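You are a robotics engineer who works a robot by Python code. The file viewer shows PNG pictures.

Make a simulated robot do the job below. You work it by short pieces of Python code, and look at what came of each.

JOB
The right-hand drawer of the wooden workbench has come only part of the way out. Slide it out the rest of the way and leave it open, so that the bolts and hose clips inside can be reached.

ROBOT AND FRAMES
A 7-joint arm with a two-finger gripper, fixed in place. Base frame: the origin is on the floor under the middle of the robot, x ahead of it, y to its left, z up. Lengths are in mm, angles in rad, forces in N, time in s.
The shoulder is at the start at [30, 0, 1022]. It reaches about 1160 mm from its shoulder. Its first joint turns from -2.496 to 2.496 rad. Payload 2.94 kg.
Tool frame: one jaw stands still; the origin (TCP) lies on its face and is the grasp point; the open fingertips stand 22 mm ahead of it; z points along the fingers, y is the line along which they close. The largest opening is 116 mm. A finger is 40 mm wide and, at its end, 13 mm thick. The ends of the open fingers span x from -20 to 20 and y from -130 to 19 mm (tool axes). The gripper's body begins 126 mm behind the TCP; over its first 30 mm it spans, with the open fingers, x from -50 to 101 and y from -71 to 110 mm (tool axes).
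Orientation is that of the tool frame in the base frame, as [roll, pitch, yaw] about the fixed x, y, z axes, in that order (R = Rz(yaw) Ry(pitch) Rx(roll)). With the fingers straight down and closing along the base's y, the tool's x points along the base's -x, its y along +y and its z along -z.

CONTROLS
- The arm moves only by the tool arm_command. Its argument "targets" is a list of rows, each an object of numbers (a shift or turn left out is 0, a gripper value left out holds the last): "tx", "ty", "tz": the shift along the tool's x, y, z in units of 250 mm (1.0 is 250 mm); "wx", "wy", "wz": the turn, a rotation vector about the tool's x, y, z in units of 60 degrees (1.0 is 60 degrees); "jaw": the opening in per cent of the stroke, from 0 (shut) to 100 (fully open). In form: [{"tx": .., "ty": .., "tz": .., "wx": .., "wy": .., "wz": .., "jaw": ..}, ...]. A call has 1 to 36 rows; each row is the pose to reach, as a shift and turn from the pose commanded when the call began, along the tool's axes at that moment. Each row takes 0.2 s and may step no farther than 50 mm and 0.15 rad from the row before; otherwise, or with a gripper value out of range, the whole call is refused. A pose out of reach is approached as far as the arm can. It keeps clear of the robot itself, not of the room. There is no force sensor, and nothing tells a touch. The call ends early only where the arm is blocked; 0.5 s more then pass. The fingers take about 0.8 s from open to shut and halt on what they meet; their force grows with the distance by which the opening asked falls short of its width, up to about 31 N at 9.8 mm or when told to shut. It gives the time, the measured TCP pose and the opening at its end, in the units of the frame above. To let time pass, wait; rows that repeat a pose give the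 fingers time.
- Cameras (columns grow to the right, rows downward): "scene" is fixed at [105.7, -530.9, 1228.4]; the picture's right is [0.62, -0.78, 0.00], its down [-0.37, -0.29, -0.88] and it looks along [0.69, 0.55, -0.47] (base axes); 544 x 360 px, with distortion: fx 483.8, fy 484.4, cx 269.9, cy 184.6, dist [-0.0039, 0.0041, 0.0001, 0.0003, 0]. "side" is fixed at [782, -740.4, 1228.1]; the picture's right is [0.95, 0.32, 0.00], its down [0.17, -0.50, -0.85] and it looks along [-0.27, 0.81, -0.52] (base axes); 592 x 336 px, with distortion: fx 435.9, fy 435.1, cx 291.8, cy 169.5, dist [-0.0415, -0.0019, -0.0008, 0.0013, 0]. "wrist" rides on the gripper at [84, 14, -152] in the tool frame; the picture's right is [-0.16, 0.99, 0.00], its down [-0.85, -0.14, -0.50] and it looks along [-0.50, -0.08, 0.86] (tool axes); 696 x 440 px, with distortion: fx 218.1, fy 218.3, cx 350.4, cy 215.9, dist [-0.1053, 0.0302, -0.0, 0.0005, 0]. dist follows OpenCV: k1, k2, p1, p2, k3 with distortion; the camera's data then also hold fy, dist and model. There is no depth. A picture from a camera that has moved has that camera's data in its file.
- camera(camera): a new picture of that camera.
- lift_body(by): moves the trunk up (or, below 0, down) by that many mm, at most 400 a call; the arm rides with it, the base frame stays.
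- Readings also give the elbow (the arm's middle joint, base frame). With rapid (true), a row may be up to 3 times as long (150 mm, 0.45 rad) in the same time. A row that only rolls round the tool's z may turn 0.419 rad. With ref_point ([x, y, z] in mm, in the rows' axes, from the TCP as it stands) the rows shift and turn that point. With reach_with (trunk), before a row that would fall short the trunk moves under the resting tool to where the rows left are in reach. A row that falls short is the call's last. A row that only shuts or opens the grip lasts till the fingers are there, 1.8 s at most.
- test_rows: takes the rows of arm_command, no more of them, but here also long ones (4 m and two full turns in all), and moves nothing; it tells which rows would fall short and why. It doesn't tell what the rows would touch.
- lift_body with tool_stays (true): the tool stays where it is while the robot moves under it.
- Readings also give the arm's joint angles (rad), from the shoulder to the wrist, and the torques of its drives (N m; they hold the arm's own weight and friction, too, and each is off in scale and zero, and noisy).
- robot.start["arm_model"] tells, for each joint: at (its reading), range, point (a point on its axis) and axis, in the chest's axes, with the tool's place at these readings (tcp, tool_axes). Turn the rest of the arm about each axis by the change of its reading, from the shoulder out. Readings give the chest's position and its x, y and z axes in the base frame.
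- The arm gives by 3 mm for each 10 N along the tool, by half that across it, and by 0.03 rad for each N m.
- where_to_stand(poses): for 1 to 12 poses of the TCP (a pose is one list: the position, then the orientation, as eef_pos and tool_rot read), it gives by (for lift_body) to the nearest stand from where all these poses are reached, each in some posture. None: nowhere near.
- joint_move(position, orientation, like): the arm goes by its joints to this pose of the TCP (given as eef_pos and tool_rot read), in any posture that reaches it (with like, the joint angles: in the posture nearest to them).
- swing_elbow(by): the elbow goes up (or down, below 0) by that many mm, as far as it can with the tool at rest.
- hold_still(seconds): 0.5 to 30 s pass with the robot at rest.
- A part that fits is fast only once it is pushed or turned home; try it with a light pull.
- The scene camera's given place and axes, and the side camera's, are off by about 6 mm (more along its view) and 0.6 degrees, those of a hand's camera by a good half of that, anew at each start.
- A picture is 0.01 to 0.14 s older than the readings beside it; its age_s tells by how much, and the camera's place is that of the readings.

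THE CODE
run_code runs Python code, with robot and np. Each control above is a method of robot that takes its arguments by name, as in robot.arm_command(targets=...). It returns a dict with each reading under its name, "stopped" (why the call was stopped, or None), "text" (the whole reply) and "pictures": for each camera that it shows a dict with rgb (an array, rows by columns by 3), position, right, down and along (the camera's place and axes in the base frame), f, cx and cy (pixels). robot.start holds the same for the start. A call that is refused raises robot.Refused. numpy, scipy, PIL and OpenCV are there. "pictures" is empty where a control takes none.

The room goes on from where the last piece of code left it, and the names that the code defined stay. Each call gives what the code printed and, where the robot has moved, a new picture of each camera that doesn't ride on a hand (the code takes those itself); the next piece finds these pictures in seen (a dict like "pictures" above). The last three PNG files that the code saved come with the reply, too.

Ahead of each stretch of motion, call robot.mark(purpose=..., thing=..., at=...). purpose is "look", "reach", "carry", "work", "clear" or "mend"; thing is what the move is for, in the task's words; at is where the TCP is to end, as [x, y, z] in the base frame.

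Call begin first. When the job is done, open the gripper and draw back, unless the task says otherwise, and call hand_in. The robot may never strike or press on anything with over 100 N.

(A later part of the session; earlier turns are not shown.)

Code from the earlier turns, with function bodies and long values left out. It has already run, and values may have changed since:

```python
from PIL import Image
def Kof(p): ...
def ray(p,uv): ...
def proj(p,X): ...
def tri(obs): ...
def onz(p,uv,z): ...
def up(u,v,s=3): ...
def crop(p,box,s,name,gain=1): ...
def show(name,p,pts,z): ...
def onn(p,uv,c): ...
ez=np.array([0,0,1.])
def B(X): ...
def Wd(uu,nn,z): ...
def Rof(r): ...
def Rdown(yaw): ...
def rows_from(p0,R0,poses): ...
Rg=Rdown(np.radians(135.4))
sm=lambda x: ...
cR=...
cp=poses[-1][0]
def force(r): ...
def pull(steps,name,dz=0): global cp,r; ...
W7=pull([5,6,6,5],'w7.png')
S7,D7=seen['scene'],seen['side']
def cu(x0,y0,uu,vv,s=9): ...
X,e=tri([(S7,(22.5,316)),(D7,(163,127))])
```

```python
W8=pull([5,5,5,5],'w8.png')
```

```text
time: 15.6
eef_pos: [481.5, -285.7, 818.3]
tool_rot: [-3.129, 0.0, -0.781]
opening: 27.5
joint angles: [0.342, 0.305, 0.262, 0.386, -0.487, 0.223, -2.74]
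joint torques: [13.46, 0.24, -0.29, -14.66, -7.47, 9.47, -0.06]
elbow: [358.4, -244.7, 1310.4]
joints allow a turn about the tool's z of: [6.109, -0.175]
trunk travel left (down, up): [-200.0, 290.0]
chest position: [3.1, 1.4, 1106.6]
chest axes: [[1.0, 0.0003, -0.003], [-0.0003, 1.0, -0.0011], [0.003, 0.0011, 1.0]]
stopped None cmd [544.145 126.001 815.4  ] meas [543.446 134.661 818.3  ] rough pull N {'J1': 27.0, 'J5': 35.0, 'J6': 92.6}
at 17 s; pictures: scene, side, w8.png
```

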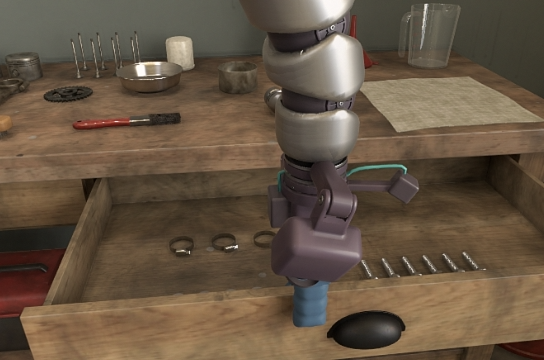

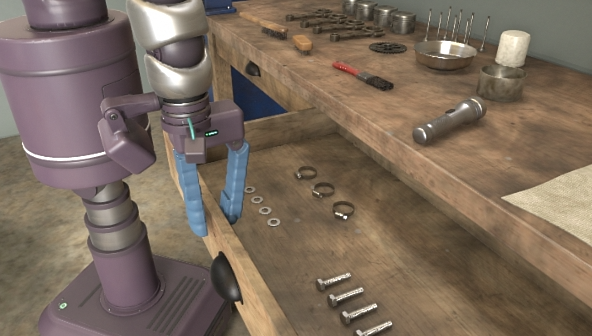

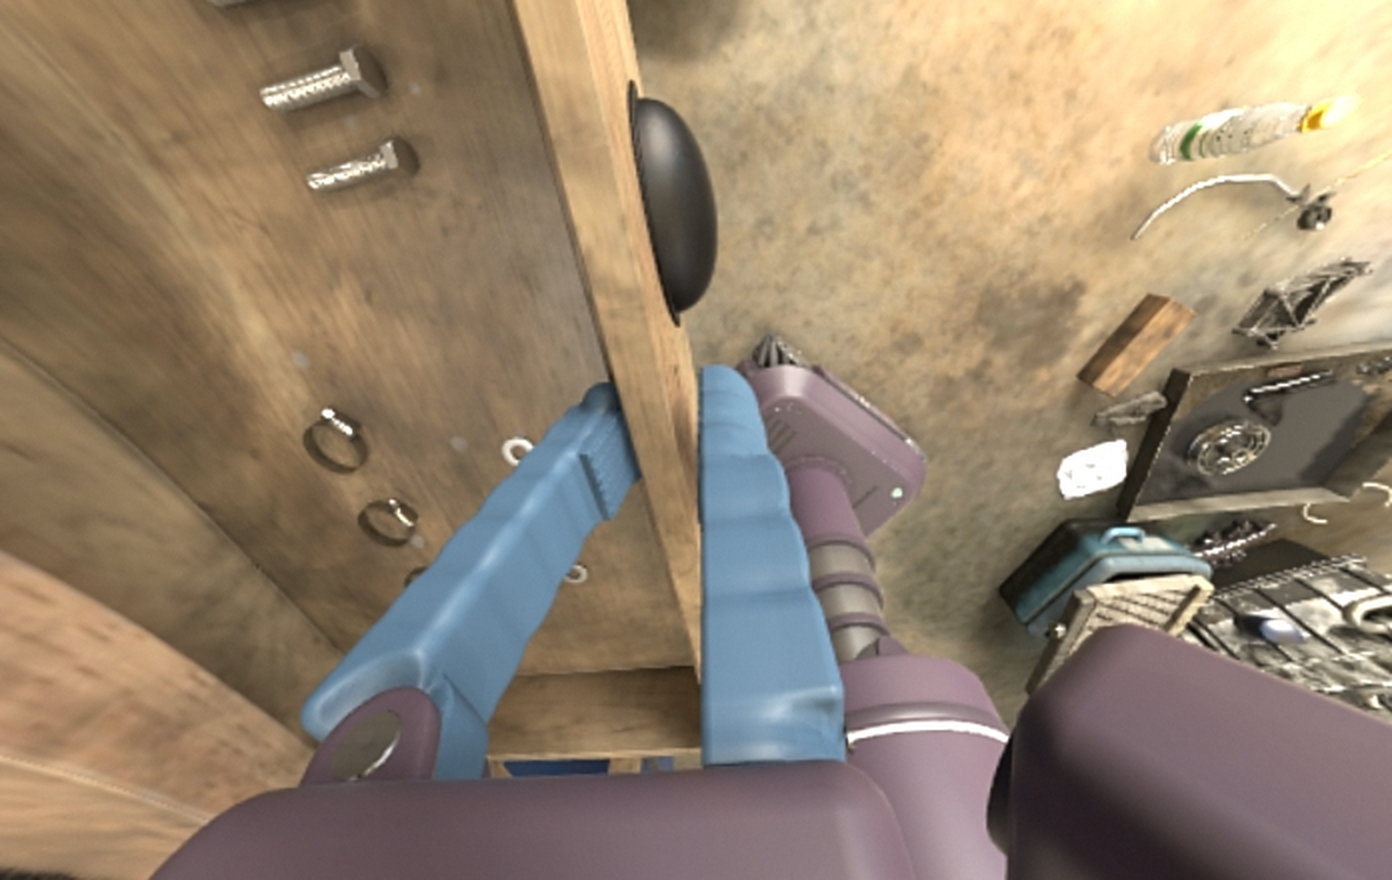

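```python
poses=[(cp,Rg,50)]+[(cp+ez*h,Rg,j) for h,j in [(10,60),(32,75),(62,90),(95,100),(125,100),(145,100),(153,100)]]
rows=rows_from(cp,cR,poses)
t=robot.test_rows(targets=rows);print(t['text'])
if 'every row' in t['text']:
    robot.mark(purpose='clear',thing='right-hand drawer',at=poses[-1][0].tolist())
    r=robot.arm_command(targets=rows);print(r['text']);cp=poses[-1][0]
    W9=robot.camera(camera='wrist')['pictures']['wrist']
    im=Image.fromarray(W9['rgb']); im.resize((im.width*2,im.height*2),Image.LANCZOS).save('w9.png')
S8,D8=seen['scene'],seen['side']
```

```text
every row is in reach
time: 21.9
eef_pos: [474.6, -294.0, 970.6]
tool_rot: [3.141, 0.004, -0.777]
opening: 115.9
joint angles: [0.312, 0.209, 0.272, 0.363, -0.503, 0.349, -2.747]
joint torques: [-0.05, -14.17, -2.47, -3.85, -0.06, -0.07, -0.04]
elbow: [305.1, -225.2, 1416.9]
joints allow a turn about the tool's z of: [6.109, -0.349]
trunk travel left (down, up): [-200.0, 290.0]
chest position: [2.1, -0.2, 1105.1]
chest axes: [[1.0, 0.0, -0.0016], [0.0, 1.0, 0.0012], [0.0016, -0.0012, 1.0]]
at 22 s; pictures: scene, side, w9.png
```

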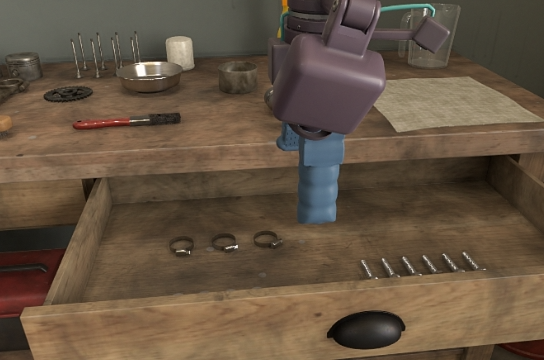

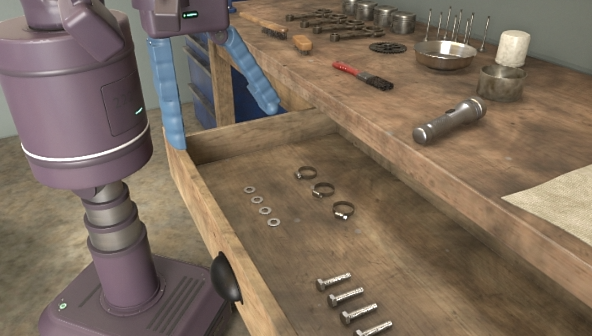

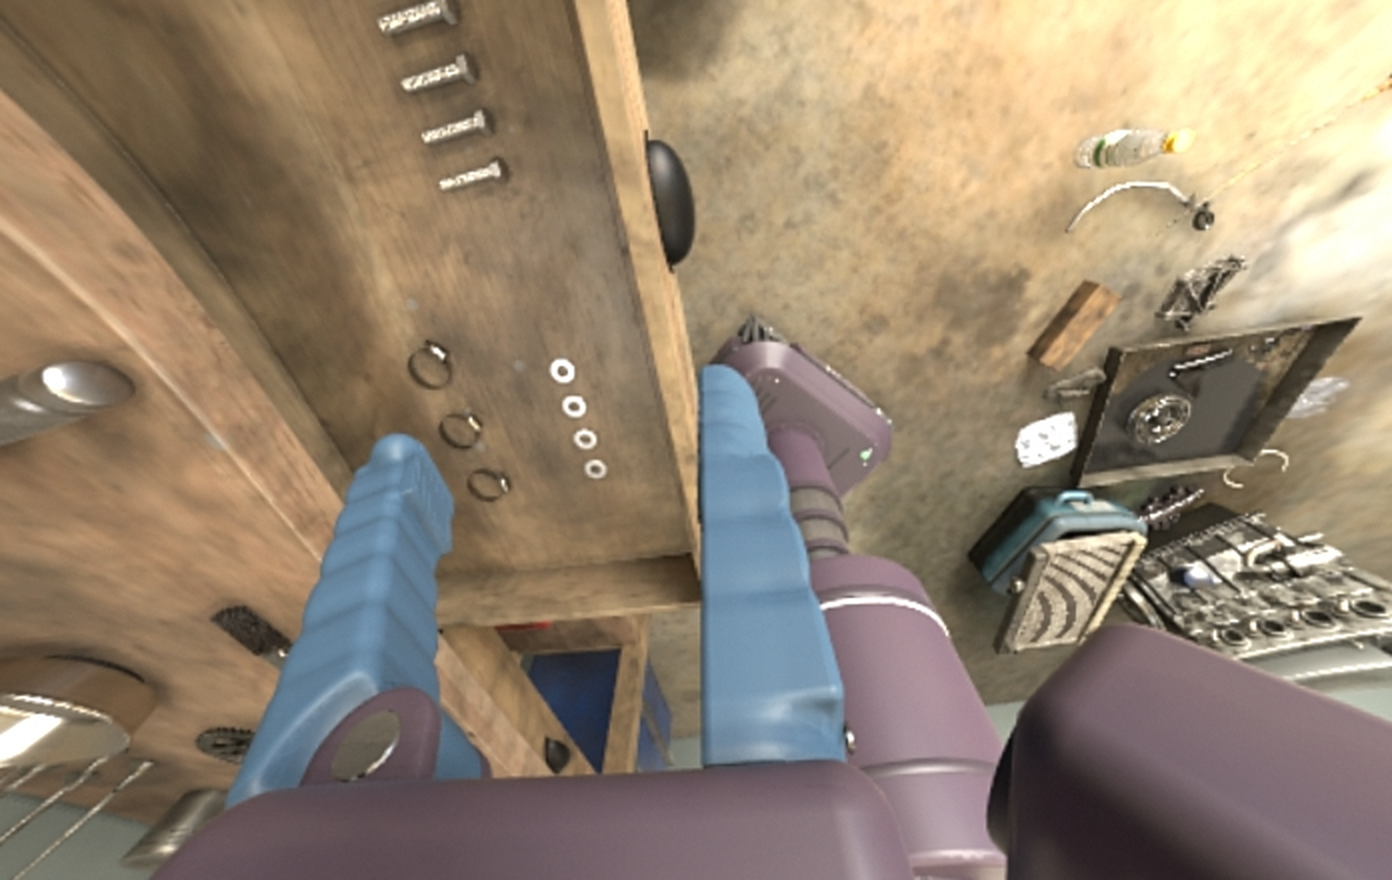

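Request:
hand_in()

```text
Handed in.
```

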